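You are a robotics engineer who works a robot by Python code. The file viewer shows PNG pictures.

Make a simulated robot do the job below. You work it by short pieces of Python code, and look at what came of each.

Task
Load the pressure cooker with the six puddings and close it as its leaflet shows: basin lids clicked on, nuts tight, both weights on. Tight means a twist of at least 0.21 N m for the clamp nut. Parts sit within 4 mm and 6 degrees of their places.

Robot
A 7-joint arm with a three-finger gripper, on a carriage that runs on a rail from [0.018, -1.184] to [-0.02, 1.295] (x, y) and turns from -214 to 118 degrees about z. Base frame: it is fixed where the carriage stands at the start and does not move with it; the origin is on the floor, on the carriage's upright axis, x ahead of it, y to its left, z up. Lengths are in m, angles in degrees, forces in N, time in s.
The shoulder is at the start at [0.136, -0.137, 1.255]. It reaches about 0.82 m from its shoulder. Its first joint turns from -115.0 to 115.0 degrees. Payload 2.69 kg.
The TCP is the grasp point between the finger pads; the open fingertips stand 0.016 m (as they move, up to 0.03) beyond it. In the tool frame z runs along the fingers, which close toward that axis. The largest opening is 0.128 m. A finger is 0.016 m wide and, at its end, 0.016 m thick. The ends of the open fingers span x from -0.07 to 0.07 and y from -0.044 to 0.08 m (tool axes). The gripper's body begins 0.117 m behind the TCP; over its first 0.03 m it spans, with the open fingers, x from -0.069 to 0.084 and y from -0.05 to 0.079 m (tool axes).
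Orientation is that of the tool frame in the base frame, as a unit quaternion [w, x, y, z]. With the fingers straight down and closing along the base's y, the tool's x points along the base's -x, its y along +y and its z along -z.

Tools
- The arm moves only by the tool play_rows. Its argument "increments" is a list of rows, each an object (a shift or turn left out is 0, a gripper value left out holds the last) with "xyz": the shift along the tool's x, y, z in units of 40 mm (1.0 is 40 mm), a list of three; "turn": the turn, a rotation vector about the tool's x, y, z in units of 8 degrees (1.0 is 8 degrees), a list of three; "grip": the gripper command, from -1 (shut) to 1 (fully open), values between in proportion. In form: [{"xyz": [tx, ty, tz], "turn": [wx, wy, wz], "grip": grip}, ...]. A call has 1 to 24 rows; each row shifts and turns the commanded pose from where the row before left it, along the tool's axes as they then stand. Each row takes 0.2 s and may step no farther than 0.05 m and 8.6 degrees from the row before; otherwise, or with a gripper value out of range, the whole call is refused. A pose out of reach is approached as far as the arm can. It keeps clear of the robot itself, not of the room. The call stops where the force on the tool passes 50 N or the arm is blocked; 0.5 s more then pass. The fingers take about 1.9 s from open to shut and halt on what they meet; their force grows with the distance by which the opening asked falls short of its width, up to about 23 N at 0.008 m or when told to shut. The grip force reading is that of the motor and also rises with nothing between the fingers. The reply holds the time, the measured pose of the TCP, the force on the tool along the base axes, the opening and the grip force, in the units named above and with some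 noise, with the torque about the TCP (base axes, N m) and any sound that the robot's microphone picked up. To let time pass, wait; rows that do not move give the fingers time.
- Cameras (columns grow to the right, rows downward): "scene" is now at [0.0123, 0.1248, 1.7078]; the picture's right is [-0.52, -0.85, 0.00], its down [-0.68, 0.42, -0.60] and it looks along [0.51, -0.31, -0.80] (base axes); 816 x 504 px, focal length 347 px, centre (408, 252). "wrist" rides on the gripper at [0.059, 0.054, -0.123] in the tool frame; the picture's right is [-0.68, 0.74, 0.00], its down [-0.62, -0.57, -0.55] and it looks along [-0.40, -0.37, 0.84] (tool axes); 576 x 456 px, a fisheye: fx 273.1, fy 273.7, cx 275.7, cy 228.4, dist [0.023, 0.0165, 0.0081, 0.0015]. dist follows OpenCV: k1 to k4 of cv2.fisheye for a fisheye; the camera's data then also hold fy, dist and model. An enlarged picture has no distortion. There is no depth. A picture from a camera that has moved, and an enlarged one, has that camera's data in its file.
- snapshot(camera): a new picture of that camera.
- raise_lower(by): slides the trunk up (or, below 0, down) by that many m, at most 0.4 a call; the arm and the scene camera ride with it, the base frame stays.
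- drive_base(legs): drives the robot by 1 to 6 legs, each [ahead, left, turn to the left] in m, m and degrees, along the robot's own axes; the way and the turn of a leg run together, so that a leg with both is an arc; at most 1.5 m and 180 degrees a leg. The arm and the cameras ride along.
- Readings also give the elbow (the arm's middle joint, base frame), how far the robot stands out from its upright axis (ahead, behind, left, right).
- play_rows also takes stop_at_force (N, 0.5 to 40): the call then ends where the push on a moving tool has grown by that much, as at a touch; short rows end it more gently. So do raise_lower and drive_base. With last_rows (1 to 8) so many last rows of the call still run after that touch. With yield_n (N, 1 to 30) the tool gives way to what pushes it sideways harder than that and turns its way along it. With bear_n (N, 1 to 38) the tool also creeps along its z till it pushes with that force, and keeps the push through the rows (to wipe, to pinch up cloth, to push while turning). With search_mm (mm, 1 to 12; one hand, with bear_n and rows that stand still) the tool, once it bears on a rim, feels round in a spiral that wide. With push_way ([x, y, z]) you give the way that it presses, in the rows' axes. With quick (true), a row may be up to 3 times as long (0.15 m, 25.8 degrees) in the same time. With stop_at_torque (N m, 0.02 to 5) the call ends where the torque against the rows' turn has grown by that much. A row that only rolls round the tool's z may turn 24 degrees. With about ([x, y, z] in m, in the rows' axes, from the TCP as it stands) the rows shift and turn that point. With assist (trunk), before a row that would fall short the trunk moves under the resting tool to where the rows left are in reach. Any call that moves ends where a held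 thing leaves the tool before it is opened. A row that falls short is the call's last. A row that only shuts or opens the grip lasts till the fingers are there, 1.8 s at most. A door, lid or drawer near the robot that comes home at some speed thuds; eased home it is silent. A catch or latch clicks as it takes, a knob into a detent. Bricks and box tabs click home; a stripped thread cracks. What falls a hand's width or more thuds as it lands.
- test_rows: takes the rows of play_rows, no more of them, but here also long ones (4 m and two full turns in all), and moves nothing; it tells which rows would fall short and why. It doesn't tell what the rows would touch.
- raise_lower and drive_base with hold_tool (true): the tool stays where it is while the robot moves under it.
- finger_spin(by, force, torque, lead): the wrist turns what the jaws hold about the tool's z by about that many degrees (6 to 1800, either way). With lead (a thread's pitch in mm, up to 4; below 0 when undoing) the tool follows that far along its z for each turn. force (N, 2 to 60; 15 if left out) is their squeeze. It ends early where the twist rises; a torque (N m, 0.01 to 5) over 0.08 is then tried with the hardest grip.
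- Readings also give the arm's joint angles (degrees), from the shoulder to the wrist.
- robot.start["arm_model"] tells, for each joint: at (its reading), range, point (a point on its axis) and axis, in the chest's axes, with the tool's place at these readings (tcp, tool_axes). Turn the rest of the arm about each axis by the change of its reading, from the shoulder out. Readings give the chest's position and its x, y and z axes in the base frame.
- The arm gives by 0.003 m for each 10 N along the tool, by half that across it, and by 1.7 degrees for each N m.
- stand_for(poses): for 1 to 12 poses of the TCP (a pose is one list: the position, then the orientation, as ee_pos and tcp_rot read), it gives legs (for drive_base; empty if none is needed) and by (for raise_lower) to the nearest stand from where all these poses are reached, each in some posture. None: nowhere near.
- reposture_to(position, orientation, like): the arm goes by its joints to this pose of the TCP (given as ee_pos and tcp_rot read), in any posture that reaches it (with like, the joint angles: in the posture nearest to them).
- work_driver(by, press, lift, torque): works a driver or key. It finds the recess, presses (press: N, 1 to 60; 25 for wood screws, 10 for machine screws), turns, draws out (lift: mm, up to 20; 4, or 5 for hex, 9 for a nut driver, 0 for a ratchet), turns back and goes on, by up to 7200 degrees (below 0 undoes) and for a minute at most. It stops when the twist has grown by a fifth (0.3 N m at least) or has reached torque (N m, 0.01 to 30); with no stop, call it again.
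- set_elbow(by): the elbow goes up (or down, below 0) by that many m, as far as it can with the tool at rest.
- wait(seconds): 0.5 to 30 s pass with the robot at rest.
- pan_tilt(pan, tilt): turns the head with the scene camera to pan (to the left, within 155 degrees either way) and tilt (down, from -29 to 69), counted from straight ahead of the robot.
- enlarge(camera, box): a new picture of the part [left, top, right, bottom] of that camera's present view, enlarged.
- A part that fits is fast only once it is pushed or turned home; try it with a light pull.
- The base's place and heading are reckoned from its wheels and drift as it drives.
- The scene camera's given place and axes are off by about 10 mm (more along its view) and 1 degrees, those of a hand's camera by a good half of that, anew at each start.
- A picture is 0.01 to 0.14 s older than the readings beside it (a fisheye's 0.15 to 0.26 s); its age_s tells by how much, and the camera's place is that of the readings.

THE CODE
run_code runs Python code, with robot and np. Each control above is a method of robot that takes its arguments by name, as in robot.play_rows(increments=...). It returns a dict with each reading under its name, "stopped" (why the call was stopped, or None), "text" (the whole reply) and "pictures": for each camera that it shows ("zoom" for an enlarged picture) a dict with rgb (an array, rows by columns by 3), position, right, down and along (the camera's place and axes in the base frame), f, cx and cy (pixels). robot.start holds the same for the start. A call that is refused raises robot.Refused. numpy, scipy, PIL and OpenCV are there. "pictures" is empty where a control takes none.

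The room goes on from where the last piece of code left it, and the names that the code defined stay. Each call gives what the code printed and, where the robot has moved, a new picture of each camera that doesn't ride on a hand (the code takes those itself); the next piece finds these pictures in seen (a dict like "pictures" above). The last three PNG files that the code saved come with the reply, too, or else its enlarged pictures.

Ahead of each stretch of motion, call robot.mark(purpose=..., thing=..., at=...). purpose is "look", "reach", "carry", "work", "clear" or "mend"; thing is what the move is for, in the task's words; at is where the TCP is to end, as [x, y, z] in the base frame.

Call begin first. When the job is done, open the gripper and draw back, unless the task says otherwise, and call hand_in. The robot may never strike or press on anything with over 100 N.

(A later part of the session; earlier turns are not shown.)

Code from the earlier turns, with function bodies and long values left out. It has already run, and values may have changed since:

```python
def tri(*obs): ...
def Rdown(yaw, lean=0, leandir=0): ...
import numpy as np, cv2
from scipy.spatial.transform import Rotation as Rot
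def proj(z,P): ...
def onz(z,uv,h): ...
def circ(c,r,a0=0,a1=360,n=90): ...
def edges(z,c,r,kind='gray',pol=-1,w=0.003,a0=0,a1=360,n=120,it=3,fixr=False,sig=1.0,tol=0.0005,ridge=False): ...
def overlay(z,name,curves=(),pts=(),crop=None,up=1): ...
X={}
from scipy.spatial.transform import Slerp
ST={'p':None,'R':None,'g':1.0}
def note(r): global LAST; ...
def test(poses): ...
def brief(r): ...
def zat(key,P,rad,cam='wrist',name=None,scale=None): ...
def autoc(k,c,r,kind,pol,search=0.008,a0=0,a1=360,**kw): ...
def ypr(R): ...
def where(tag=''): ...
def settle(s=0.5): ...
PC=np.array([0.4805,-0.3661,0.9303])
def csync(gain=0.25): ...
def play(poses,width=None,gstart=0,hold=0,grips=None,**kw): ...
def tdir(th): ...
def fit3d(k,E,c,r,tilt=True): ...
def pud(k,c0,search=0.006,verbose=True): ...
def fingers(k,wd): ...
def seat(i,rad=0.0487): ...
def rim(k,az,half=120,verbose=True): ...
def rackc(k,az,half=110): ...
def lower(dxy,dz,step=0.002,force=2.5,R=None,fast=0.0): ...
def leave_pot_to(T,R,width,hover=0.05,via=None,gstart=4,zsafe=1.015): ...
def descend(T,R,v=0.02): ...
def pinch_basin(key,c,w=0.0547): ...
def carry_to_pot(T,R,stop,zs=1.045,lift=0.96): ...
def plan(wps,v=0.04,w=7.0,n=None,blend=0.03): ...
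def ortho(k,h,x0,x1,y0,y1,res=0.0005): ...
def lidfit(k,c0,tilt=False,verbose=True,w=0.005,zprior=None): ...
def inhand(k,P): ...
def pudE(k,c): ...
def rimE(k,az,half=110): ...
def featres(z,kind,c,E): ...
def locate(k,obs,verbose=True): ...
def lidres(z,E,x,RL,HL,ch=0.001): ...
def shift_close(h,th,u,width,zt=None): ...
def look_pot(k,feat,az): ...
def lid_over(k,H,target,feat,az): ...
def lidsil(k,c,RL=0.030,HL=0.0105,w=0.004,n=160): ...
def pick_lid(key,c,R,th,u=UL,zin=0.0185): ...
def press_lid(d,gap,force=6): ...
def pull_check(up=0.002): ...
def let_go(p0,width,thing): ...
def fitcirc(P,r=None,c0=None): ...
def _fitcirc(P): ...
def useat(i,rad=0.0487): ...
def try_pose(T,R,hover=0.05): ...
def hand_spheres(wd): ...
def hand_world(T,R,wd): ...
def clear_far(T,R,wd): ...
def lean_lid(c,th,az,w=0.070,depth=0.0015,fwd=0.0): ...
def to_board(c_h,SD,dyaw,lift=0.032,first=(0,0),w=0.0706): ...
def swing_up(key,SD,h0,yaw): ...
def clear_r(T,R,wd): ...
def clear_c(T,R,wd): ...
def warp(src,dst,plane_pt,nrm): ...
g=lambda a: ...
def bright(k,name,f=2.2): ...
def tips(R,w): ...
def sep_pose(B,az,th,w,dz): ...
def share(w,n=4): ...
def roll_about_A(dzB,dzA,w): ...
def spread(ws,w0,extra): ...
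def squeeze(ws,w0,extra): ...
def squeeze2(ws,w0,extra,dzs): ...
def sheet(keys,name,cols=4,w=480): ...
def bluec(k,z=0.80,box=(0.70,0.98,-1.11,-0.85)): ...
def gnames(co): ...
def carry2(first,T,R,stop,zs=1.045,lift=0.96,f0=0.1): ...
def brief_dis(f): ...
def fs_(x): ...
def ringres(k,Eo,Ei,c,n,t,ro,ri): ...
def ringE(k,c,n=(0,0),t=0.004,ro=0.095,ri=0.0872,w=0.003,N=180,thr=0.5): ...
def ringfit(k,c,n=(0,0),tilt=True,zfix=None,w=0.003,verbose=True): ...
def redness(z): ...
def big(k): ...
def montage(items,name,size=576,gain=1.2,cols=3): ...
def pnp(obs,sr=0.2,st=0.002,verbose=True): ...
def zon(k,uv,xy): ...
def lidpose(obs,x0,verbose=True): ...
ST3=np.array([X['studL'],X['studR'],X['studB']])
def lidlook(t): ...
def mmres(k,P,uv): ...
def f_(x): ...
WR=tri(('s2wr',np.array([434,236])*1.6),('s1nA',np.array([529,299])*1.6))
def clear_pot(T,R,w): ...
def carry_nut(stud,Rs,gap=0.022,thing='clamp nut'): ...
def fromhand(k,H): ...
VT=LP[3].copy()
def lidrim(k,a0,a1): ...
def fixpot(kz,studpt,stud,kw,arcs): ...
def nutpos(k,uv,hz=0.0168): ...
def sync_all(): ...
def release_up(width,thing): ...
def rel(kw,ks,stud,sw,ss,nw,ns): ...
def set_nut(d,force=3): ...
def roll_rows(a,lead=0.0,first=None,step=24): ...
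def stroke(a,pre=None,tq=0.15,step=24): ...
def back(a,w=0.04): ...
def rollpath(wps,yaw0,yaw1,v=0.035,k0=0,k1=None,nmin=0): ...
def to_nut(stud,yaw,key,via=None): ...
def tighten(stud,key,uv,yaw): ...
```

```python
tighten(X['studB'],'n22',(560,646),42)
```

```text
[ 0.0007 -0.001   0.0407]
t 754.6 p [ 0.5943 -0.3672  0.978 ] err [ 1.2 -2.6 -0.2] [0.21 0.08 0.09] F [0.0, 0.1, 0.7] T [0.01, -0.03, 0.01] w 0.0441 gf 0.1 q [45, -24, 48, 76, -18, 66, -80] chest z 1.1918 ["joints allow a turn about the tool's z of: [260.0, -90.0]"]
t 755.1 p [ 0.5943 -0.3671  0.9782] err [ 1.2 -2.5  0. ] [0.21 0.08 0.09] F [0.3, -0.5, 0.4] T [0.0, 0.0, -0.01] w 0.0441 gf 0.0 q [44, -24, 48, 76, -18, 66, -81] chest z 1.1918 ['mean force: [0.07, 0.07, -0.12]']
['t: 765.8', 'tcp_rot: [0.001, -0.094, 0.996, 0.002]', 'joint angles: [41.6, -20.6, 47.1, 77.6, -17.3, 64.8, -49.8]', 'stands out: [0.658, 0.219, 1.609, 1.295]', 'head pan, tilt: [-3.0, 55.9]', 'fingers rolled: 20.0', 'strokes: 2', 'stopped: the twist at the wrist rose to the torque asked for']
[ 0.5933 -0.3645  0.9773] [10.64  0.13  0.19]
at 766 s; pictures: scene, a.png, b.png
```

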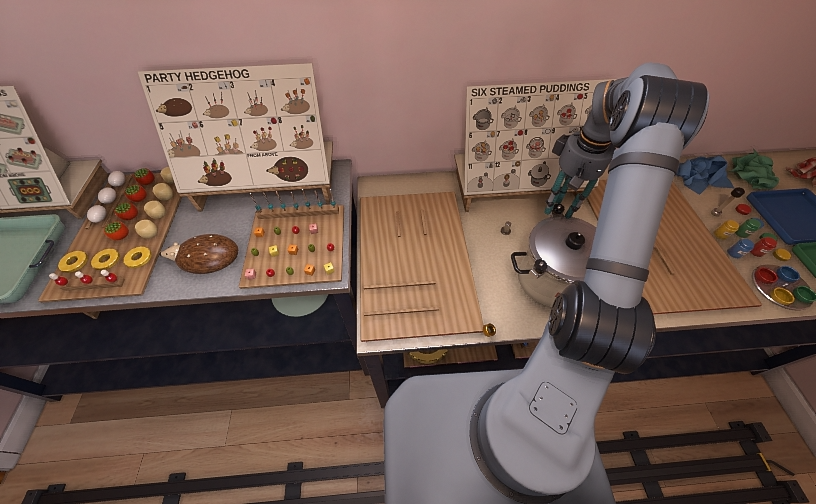

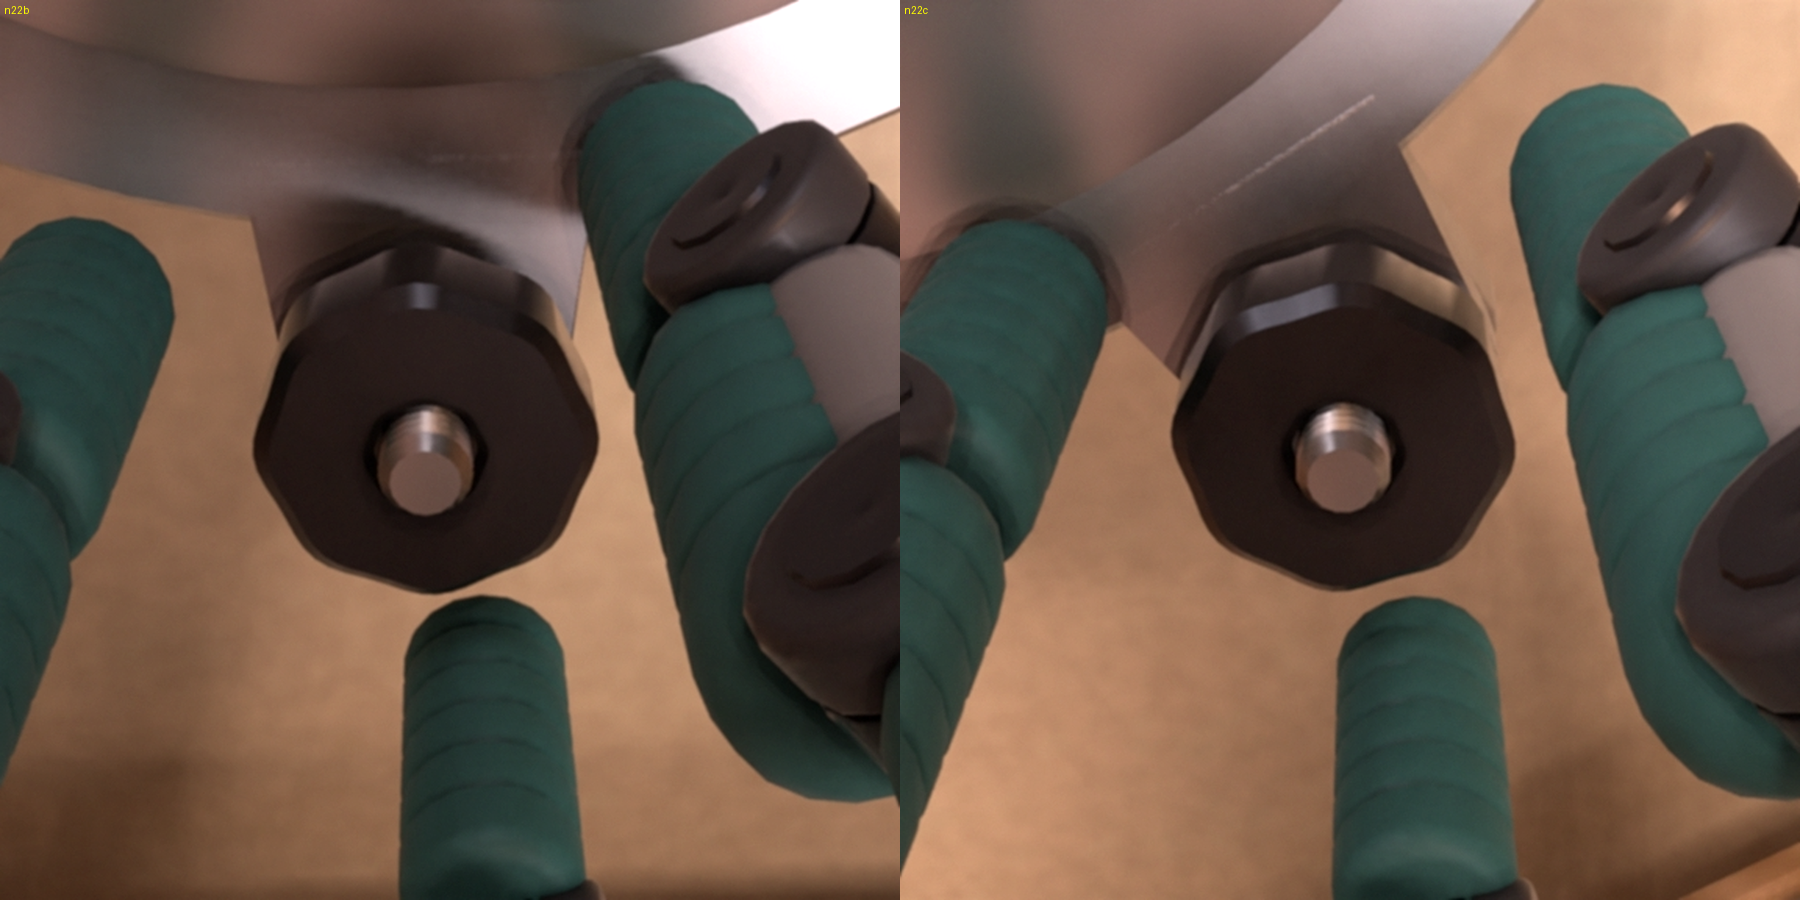

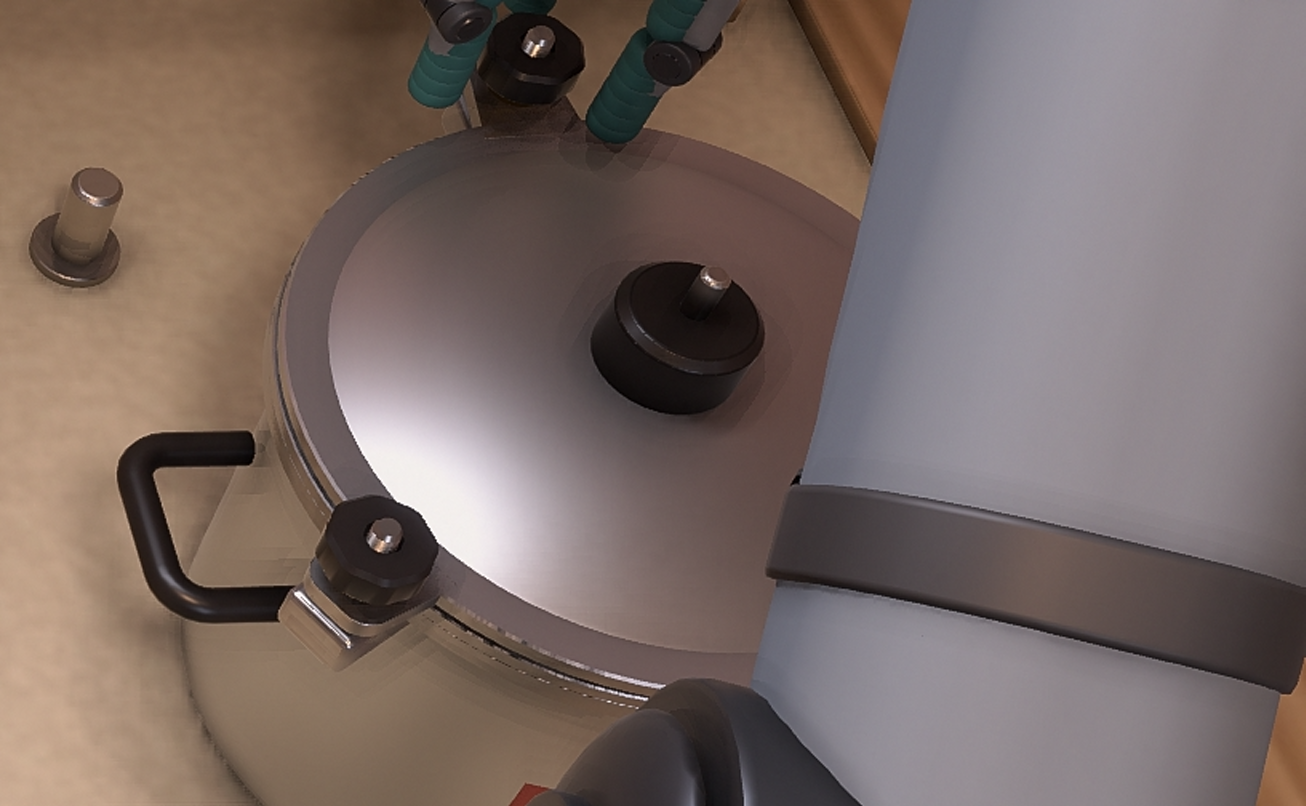

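```python
WT=onz('s2wt',np.array([445,195])*1.6,0.821); print(WT,X['weight'])
R=Rdown(10); TW=np.r_[WT[:2]+[0,0.001],0.821-0.016+0.0273]
robot.mark(purpose='reach',thing='steel weight',at=TW.tolist())
p0=ST['p'].copy()
p=plan([(np.r_[p0[:2],1.022],R),(np.r_[TW[:2],1.015],R),(TW+[0,0,0.028],R)],blend=0.03); print(len(p),test(p),np.min([clear_pot(q,R_,0.044) for q,R_ in p[2:]],0),clear_pot(TW,R,0.032))
r=play(p,width=0.032,gstart=3); settle(); where()
zat('w1',WT-[0,0,0.015],0.032); montage([('w1',[circ(WT,0.0065,n=30),circ(WT-[0,0,0.002],0.0088,n=40),circ(np.r_[WT[:2],0.784],0.0157,n=60)],[])],'a.png',size=1152,gain=1.2)
zat('w1s',np.r_[PC[:2],0.95],0.14,'scene','b.png')
```

```text
[ 0.662 -0.281  0.821] [ 0.6623 -0.281   0.8203]
9 every row is in reach [49.4 21.  73.2 33.3] [45.7 32.4 53.5 33.1]
t 768.5 p [ 0.6619 -0.2807  0.8605] err [-0.1 -0.7  0.2] [-0.27  0.44  0.1 ] F [0.4, 0.8, -0.8] T [0.04, -0.01, 0.03] w 0.0319 gf 0.1 q [30, -19, 68, 63, -16, 58, -37] chest z 1.1919 ["joints allow a turn about the tool's z of: [220.0, -130.0]"]
 cam pose [ 0.662  -0.2793  0.8605] yaw,lean x,y [10.2  -0.2  -0.14] err mm [0.  0.7 0.2] [-0.14  0.2   0.2 ]
at 769 s; pictures: scene, a.png, b.png
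```

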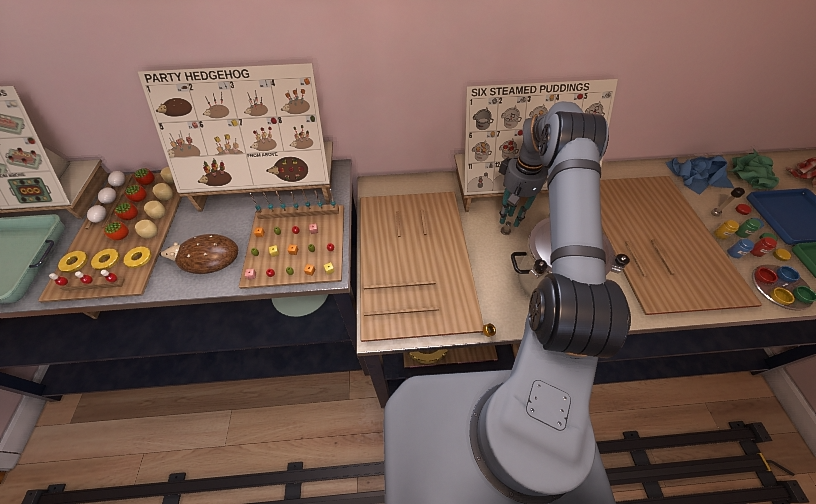

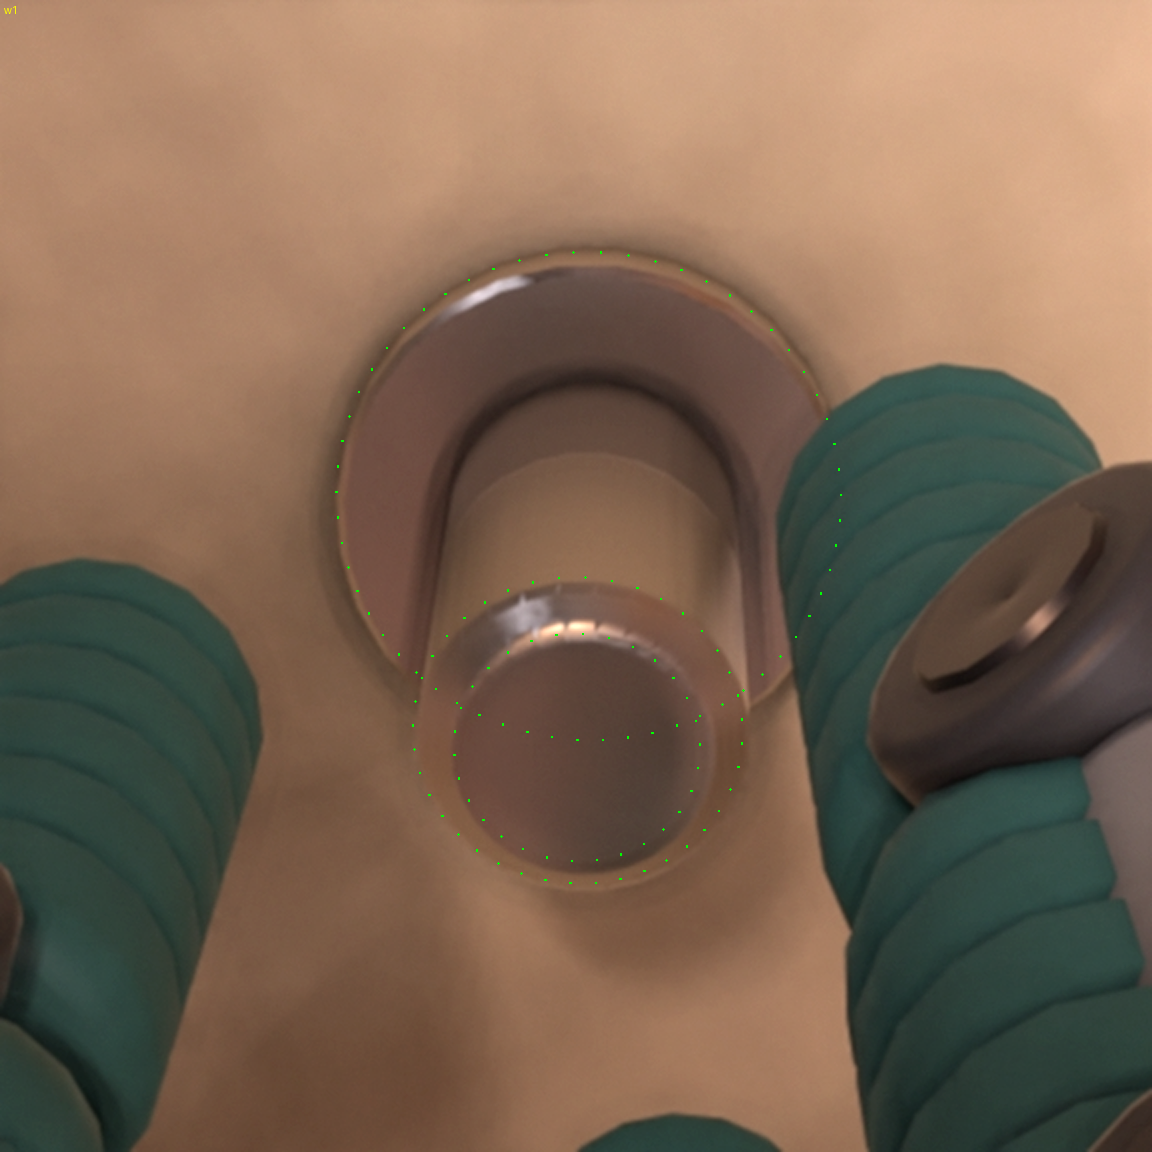

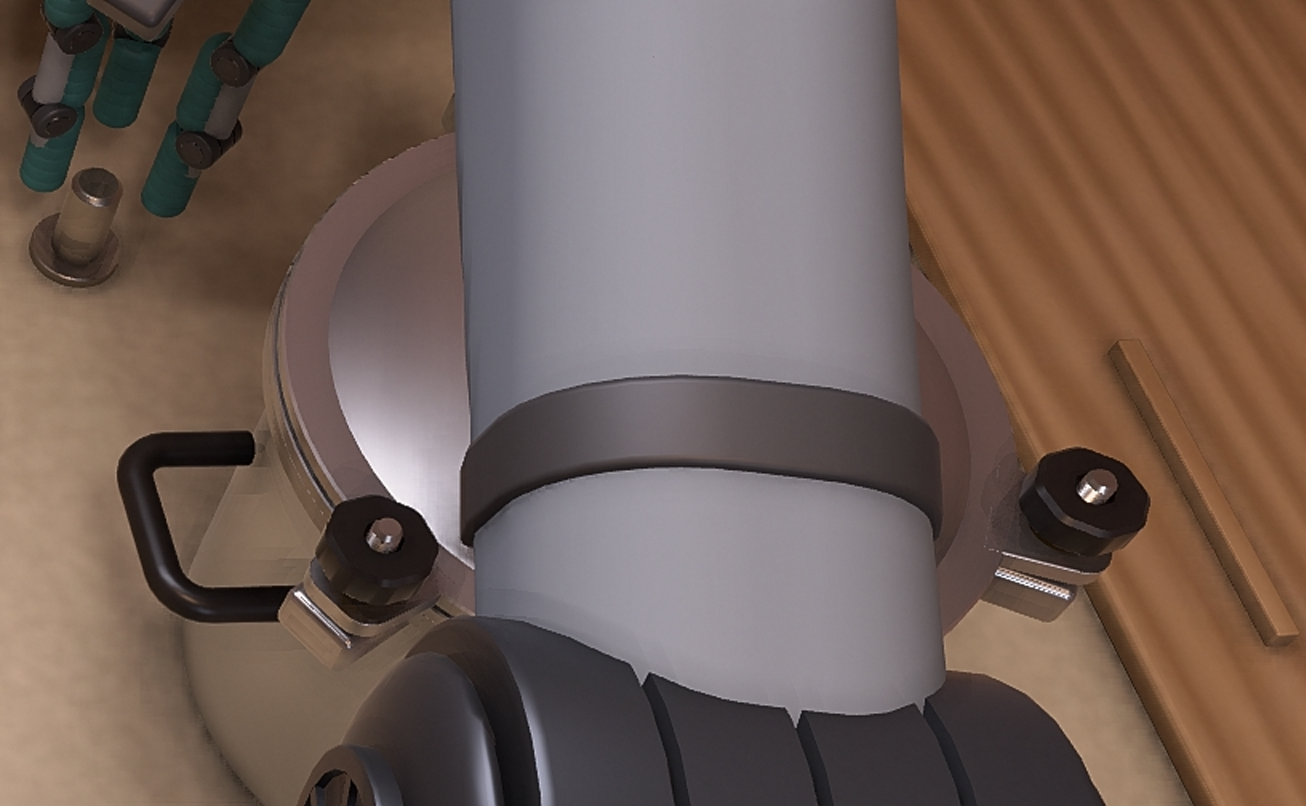

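```python
import inspect
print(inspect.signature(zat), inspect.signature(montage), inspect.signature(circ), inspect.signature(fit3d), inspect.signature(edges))
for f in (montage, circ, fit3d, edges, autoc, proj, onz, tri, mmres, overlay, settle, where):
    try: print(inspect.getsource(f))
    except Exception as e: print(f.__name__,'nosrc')
zat('w2',WT,0.035,'wrist','w2.png')
zat('w2s',WT,0.06,'scene','w2s.png')
zat('r2s',WR[0],0.04,'scene','r2s.png')
```

```text
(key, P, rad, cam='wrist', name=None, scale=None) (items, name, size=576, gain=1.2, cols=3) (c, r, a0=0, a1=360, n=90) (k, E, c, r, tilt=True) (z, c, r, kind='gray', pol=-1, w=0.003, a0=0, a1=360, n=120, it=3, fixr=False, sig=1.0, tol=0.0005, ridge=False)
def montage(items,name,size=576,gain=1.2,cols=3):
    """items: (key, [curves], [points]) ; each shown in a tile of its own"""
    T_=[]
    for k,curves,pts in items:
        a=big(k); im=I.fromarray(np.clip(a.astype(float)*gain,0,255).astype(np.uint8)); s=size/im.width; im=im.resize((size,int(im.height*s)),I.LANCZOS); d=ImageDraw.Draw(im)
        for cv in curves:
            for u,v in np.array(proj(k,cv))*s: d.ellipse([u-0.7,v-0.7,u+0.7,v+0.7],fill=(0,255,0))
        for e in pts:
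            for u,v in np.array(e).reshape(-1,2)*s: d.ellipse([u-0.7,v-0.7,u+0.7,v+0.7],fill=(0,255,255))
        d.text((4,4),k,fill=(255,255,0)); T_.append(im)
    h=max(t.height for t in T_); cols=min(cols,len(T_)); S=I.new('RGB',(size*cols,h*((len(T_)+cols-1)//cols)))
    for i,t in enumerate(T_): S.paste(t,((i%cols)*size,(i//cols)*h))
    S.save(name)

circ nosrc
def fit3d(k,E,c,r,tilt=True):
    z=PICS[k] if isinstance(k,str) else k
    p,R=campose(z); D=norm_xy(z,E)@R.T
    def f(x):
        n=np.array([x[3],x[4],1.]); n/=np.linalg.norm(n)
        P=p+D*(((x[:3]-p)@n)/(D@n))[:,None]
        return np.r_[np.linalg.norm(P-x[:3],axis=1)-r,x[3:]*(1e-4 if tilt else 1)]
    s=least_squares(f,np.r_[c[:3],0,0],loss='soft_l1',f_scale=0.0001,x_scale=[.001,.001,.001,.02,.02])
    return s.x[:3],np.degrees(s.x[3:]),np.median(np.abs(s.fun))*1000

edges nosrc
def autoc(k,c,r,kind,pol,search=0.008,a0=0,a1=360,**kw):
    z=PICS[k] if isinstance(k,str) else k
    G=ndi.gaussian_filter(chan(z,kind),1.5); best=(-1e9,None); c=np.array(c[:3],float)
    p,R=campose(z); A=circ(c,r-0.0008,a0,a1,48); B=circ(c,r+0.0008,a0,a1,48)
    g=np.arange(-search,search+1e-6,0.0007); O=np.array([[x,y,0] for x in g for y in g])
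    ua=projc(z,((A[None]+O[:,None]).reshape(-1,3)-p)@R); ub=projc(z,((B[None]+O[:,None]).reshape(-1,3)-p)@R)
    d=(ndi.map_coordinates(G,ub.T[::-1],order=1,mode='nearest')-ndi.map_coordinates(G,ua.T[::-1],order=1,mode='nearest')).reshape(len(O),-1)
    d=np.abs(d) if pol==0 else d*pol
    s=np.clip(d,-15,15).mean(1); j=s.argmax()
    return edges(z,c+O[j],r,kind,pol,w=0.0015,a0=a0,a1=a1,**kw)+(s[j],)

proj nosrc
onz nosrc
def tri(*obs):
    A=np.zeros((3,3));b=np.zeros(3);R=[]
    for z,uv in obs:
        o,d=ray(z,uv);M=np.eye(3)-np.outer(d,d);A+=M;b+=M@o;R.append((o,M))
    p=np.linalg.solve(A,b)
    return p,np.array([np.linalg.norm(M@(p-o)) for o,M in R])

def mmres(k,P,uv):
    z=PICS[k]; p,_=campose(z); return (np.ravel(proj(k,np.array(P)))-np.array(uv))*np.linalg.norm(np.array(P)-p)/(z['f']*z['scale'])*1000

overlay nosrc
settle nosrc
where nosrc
at 769 s; pictures: w2.png, w2s.png, r2s.png
```

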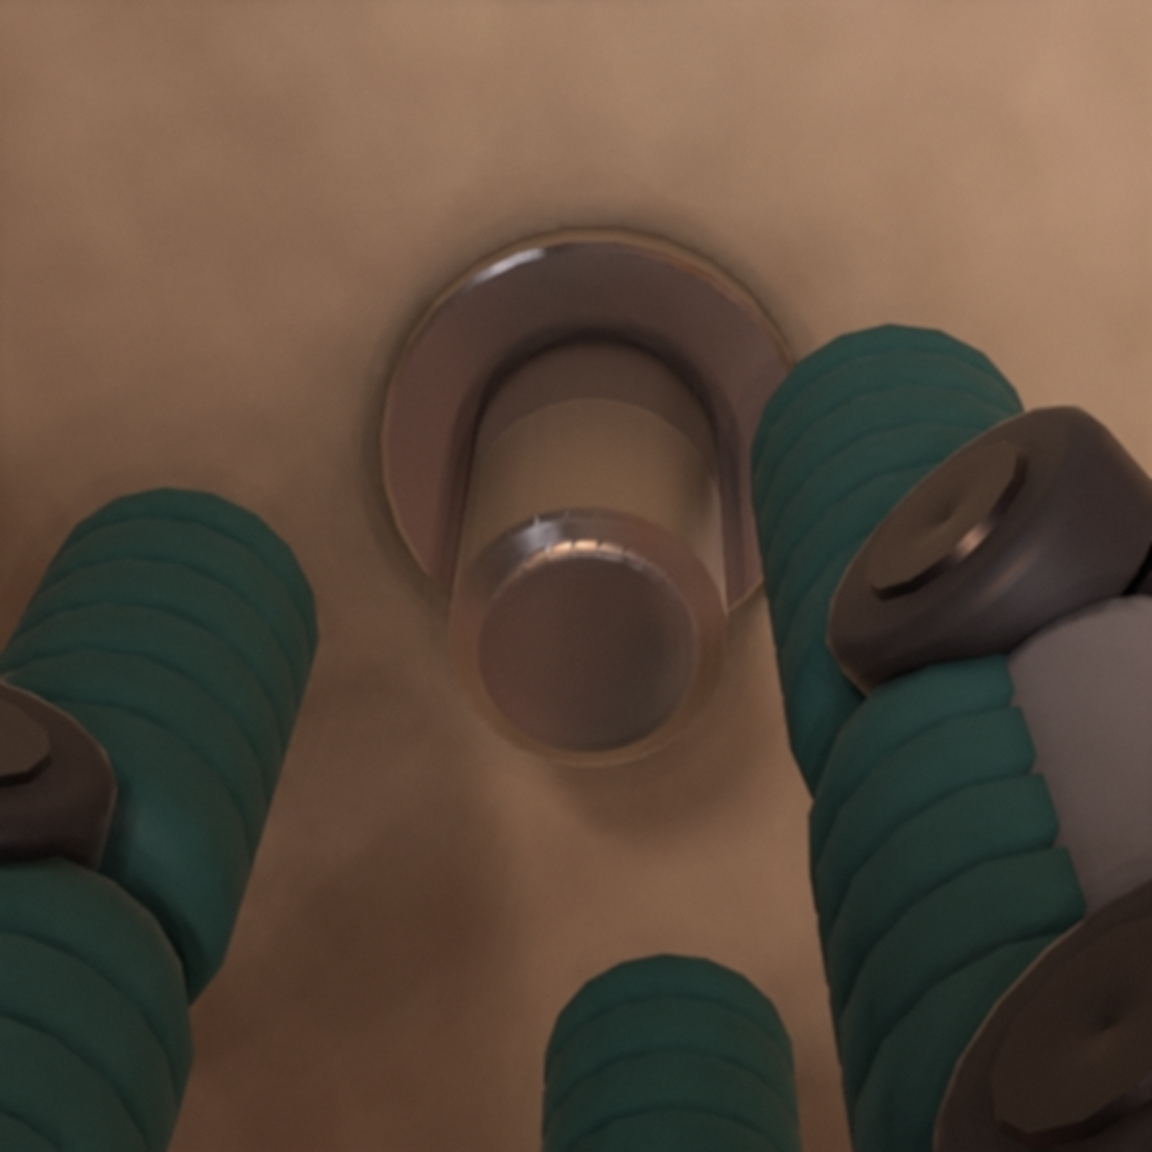

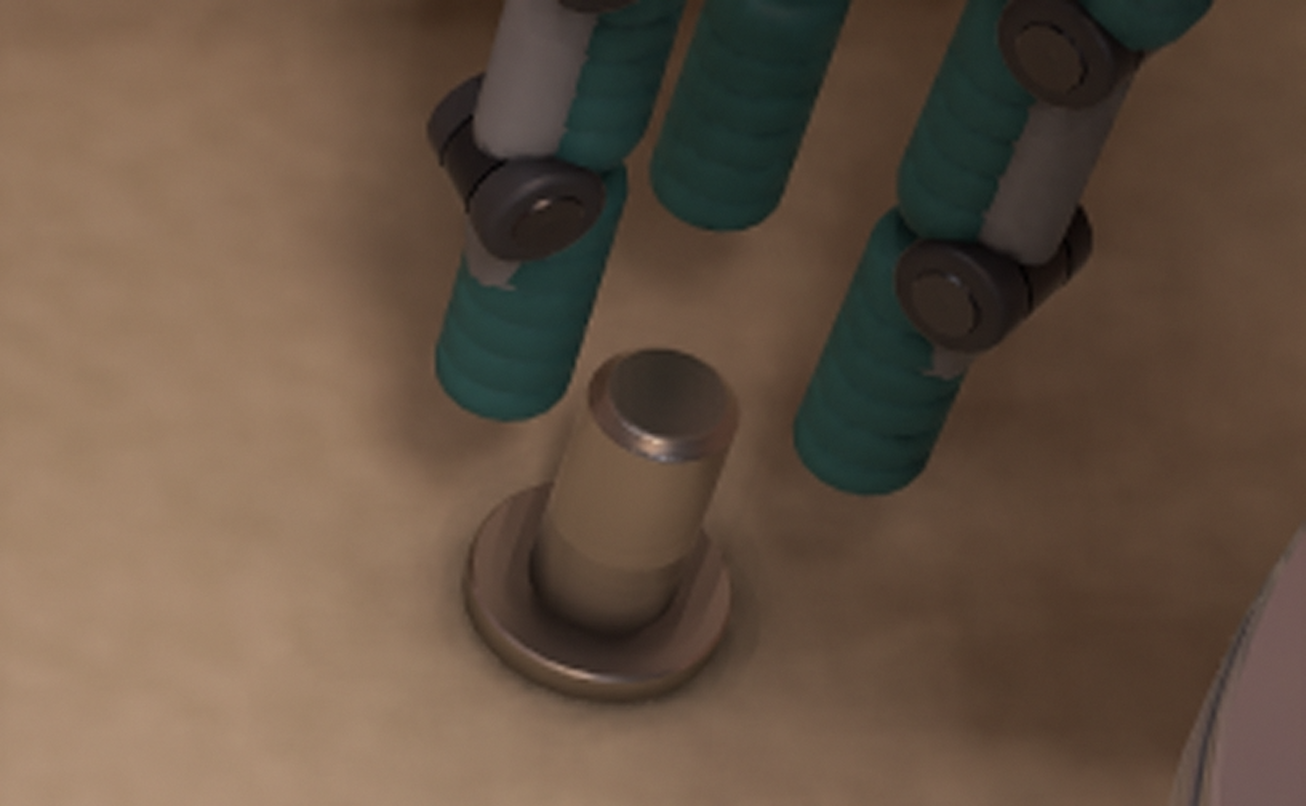

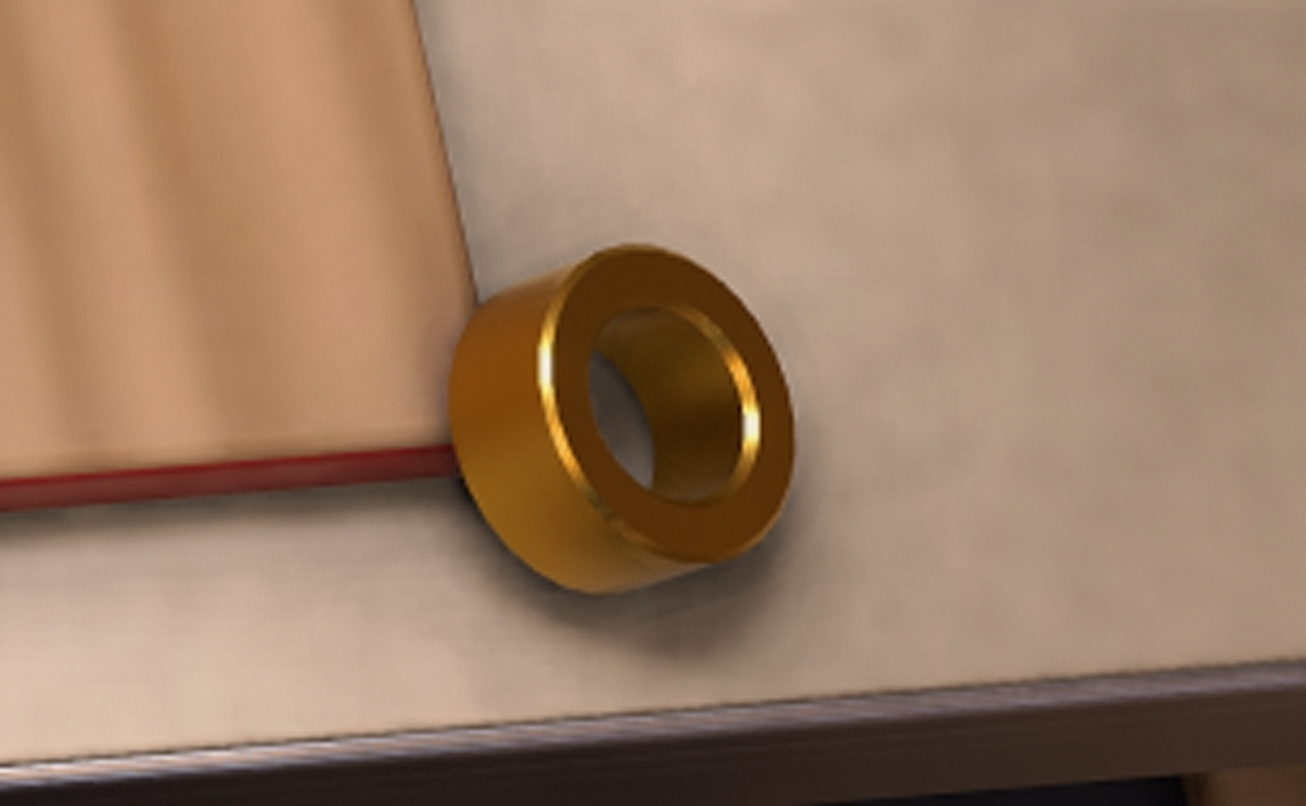

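```python
c=onz('w2',(588,652),0.821); h=inhand('w2',c); print(c,h)
c1=onz('w1',(584,755),0.821); print(inhand('w1',c1))
R=Rdown(10); csync()
T=ST['p']+ST['R'].apply(np.ravel(h)-[0,0,0.0113]); print(T)
robot.mark(purpose='reach',thing='steel weight',at=T.tolist())
r=descend(T,R); settle(); print(where()[0])
r=note(robot.play_rows(increments=[{'grip':-1}])); ST['g']=-1; brief(r)
r=robot.wait(seconds=0.5); note(r); brief(r)
zat('w3',WT-[0,0,0.02],0.04,'wrist','w3.png')
zat('w3s',WT-[0,0,0.015],0.05,'scene','w3s.png')
```

```text
[ 0.6624 -0.2808  0.821 ] [-0.0004 -0.0001  0.0395]
[-0.0005 -0.0001  0.0395]
[ 0.6624 -0.2794  0.8323]
t 770.0 p [ 0.6634 -0.2821  0.8337] err [ 1.  -2.7  1.4] [-0.11 -0.01  0.33] F [0.1, 0.4, -0.3] T [0.03, -0.01, 0.02] w 0.0319 gf 0.1 q [30, -18, 72, 62, -14, 54, -37] chest z 1.1918 ["joints allow a turn about the tool's z of: [220.0, -130.0]"]
 cam pose [ 0.6632 -0.2802  0.8325] yaw,lean x,y [10.26  0.06 -0.23] err mm [ 0.8 -0.8  0.2] [-0.23 -0.06  0.26]
[ 0.6632 -0.2802  0.8325]
t 771.5 p [ 0.6635 -0.2796  0.8324] err [ 1.1 -0.2  0.1] [-0.1  -0.12  0.33] F [0.3, -0.2, -0.7] T [-0.03, -0.05, 0.0] w 0.0167 gf 22.9 q [30, -18, 72, 62, -14, 54, -36] chest z 1.1918 ['mean force: [0.08, -0.17, 0.14]', "joints allow a turn about the tool's z of: [220.0, -130.0]"]
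t 772.0 p [ 0.6636 -0.2796  0.8324] err [ 1.2 -0.2  0.1] [-0.1  -0.12  0.33] F [0.8, 0.4, -0.4] T [0.01, 0.03, -0.02] w 0.0173 gf 22.5 q [30, -18, 72, 62, -14, 54, -36] chest z 1.1918 ['mean force: [0.19, 0.08, 0.55]']
at 772 s; pictures: scene, w3.png, w3s.png
```

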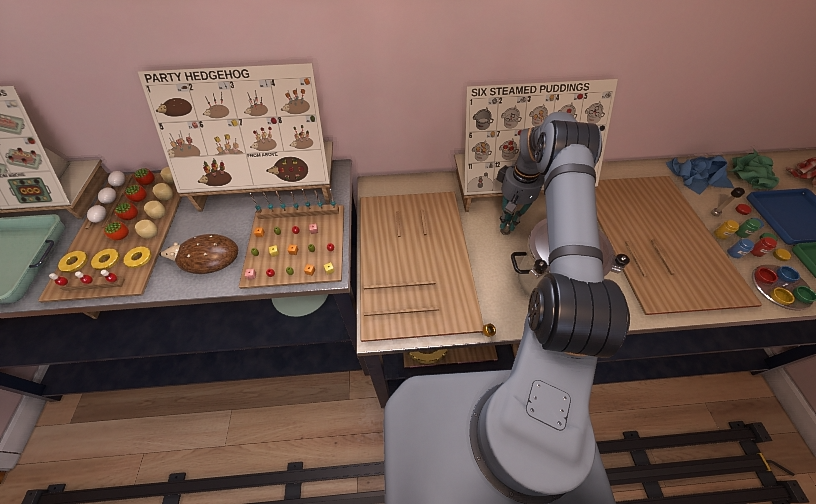

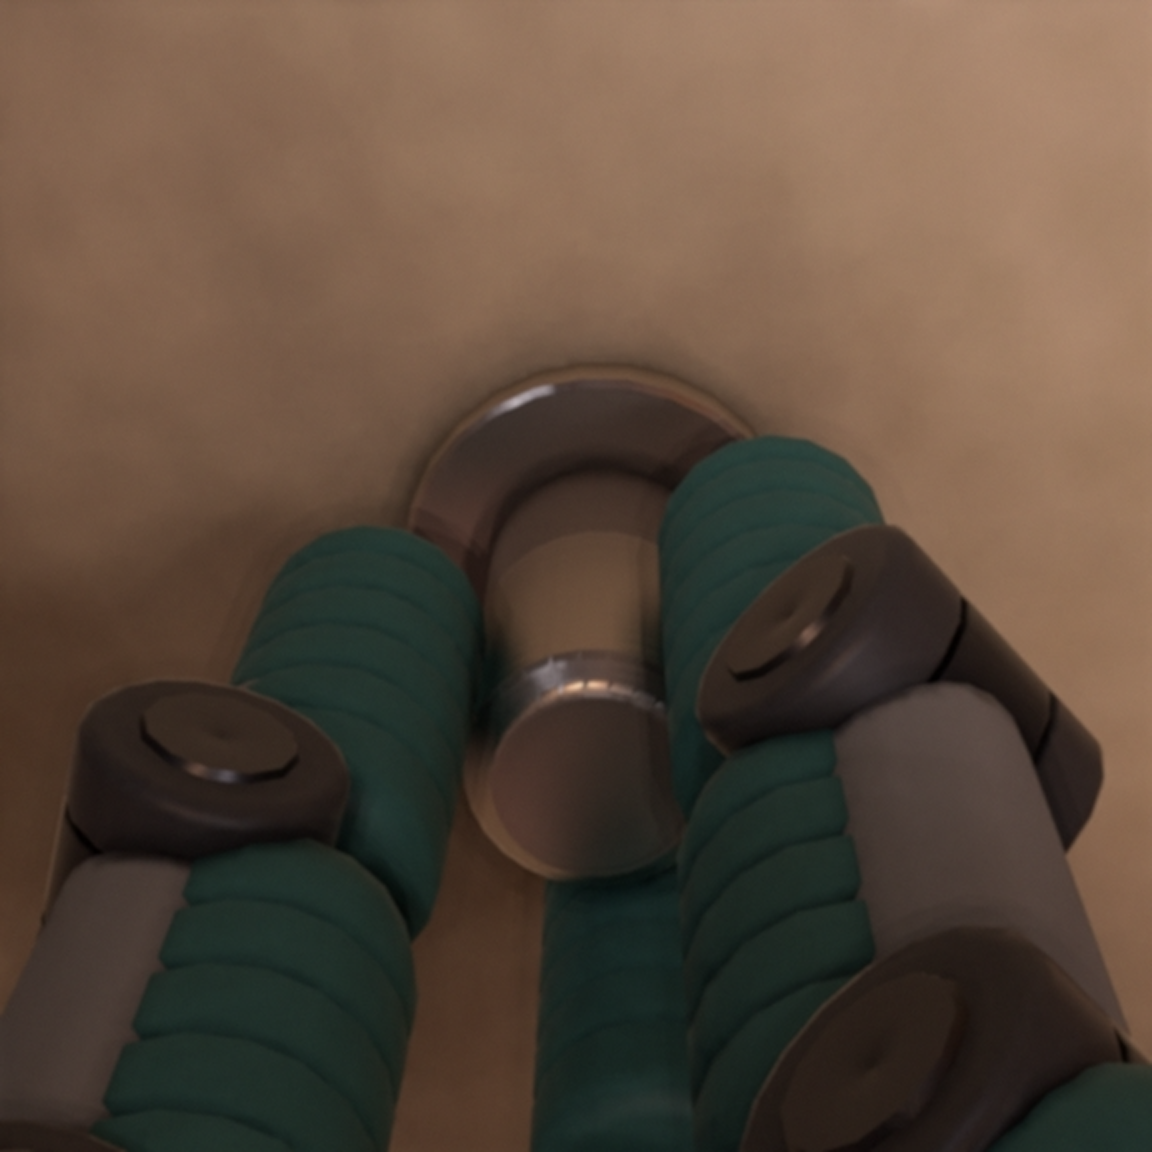

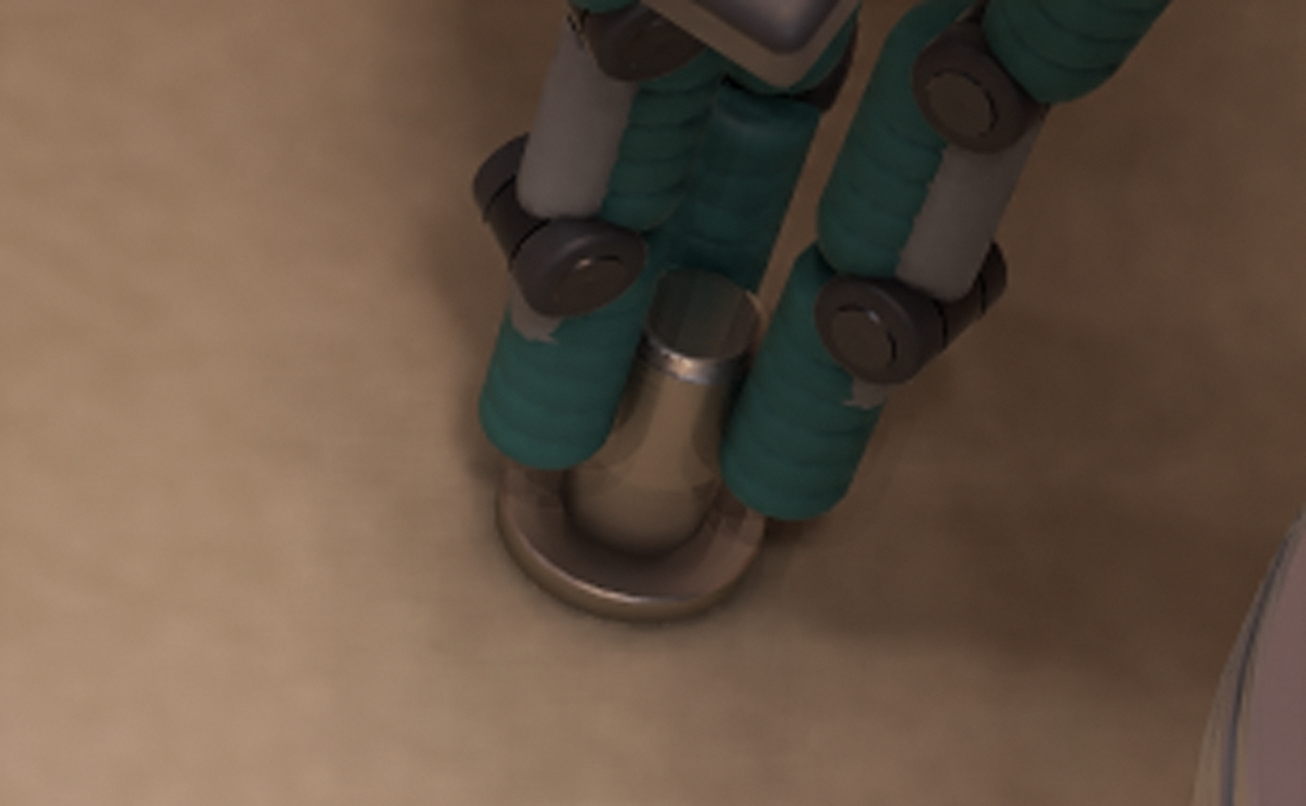

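```python
csync(); p0=ST['p'].copy(); R0=ST['R']
print(ST3)
def mkw(Rs,gap=0.022):
    T=np.r_[VT[:2]+[0,0.0012],VT[2]+gap+0.0514]
    d=(T-p0)[:2]; Rm=Slerp([0,1],Rot.concatenate([R0,Rs]))([0.15,0.55])
    return T,plan([(p0+[0,0,0.07],None),(np.r_[p0[:2]+d*0.08,1.0],Rm[0]),(np.r_[p0[:2]+d*0.45,1.075],Rm[1]),(np.r_[T[:2],1.08],Rs),(T,Rs)],blend=0.03)
for yaw in (10,40,102):
    T,p=mkw(Rdown(yaw)); t=test(p)
    cw=[]
    for q,R_ in p:
        b=q+R_.apply([0,0,0.0524]); d=np.linalg.norm(b[:2]-PC[:2])-0.016
        cw.append(min(np.hypot(max(d-0.1,0),max(b[2]-0.958,0)),np.hypot(max(d-0.02,0),max(b[2]-0.995,0)),min(np.hypot(max(np.linalg.norm(b[:2]-s[:2])-0.034,0),max(b[2]-0.967,0)) for s in ST3)))
    print(yaw,len(p),t[:200],np.min([clear_pot(q,R_,0.0175) for q,R_ in p],0),min(cw))
```

```text
[[ 0.423  -0.2692  0.9666]
 [ 0.4259 -0.4651  0.9667]
 [ 0.5931 -0.3645  0.9667]]
10 12 every row is in reach [41.5 36.2 67.6 39.9] 0.019931109540736736
40 12 every row is in reach [41.5 36.2 67.6 39.9] 0.019931109540736736
102 17 every row is in reach [41.5 36.7 68.7 40.5] 0.019931109540736736
at 772 s; pictures: scene
```

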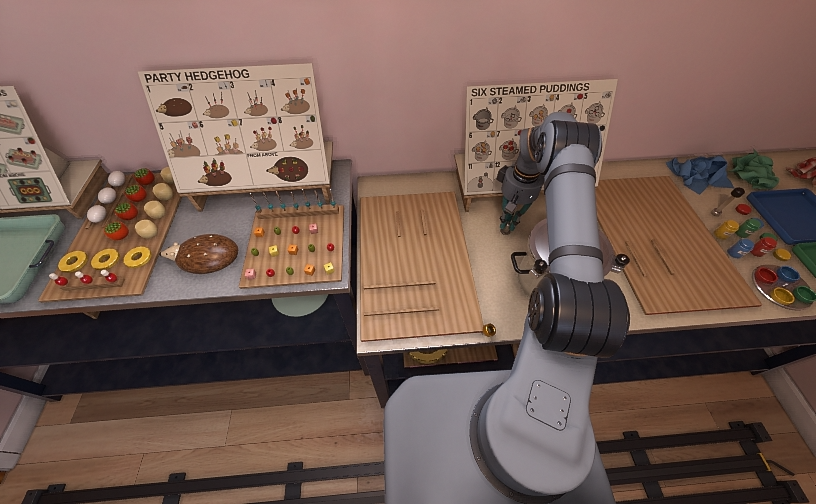

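```python
T,p=mkw(Rdown(102))
robot.mark(purpose='carry',thing='steel weight',at=(T-[0,0,0.038]).tolist())
r=play(p); settle(); pw,Rw=where()
zat('w4',VT+[0,0,0.012],0.045,'wrist','w4.png')
zat('w4s',VT+[0,0,0.018],0.06,'scene','w4s.png')
```

```text
t 775.9 p [ 0.4806 -0.368   1.0685] err [ 0.7 -2.4  1.2] [0.14 0.18 0.09] F [0.5, -0.4, -0.1] T [0.01, 0.02, 0.0] w 0.017 gf 22.9 q [58, -36, 23, 98, -19, 69, -143] chest z 1.1915 ["joints allow a turn about the tool's z of: [330.0, -30.0]"]
 cam pose [ 0.4798 -0.3676  1.069 ] yaw,lean x,y [-258.11   -0.13    0.12] err mm [-0.  -2.   1.6] [ 0.12  0.13 -0.11]
at 776 s; pictures: scene, w4.png, w4s.png
```

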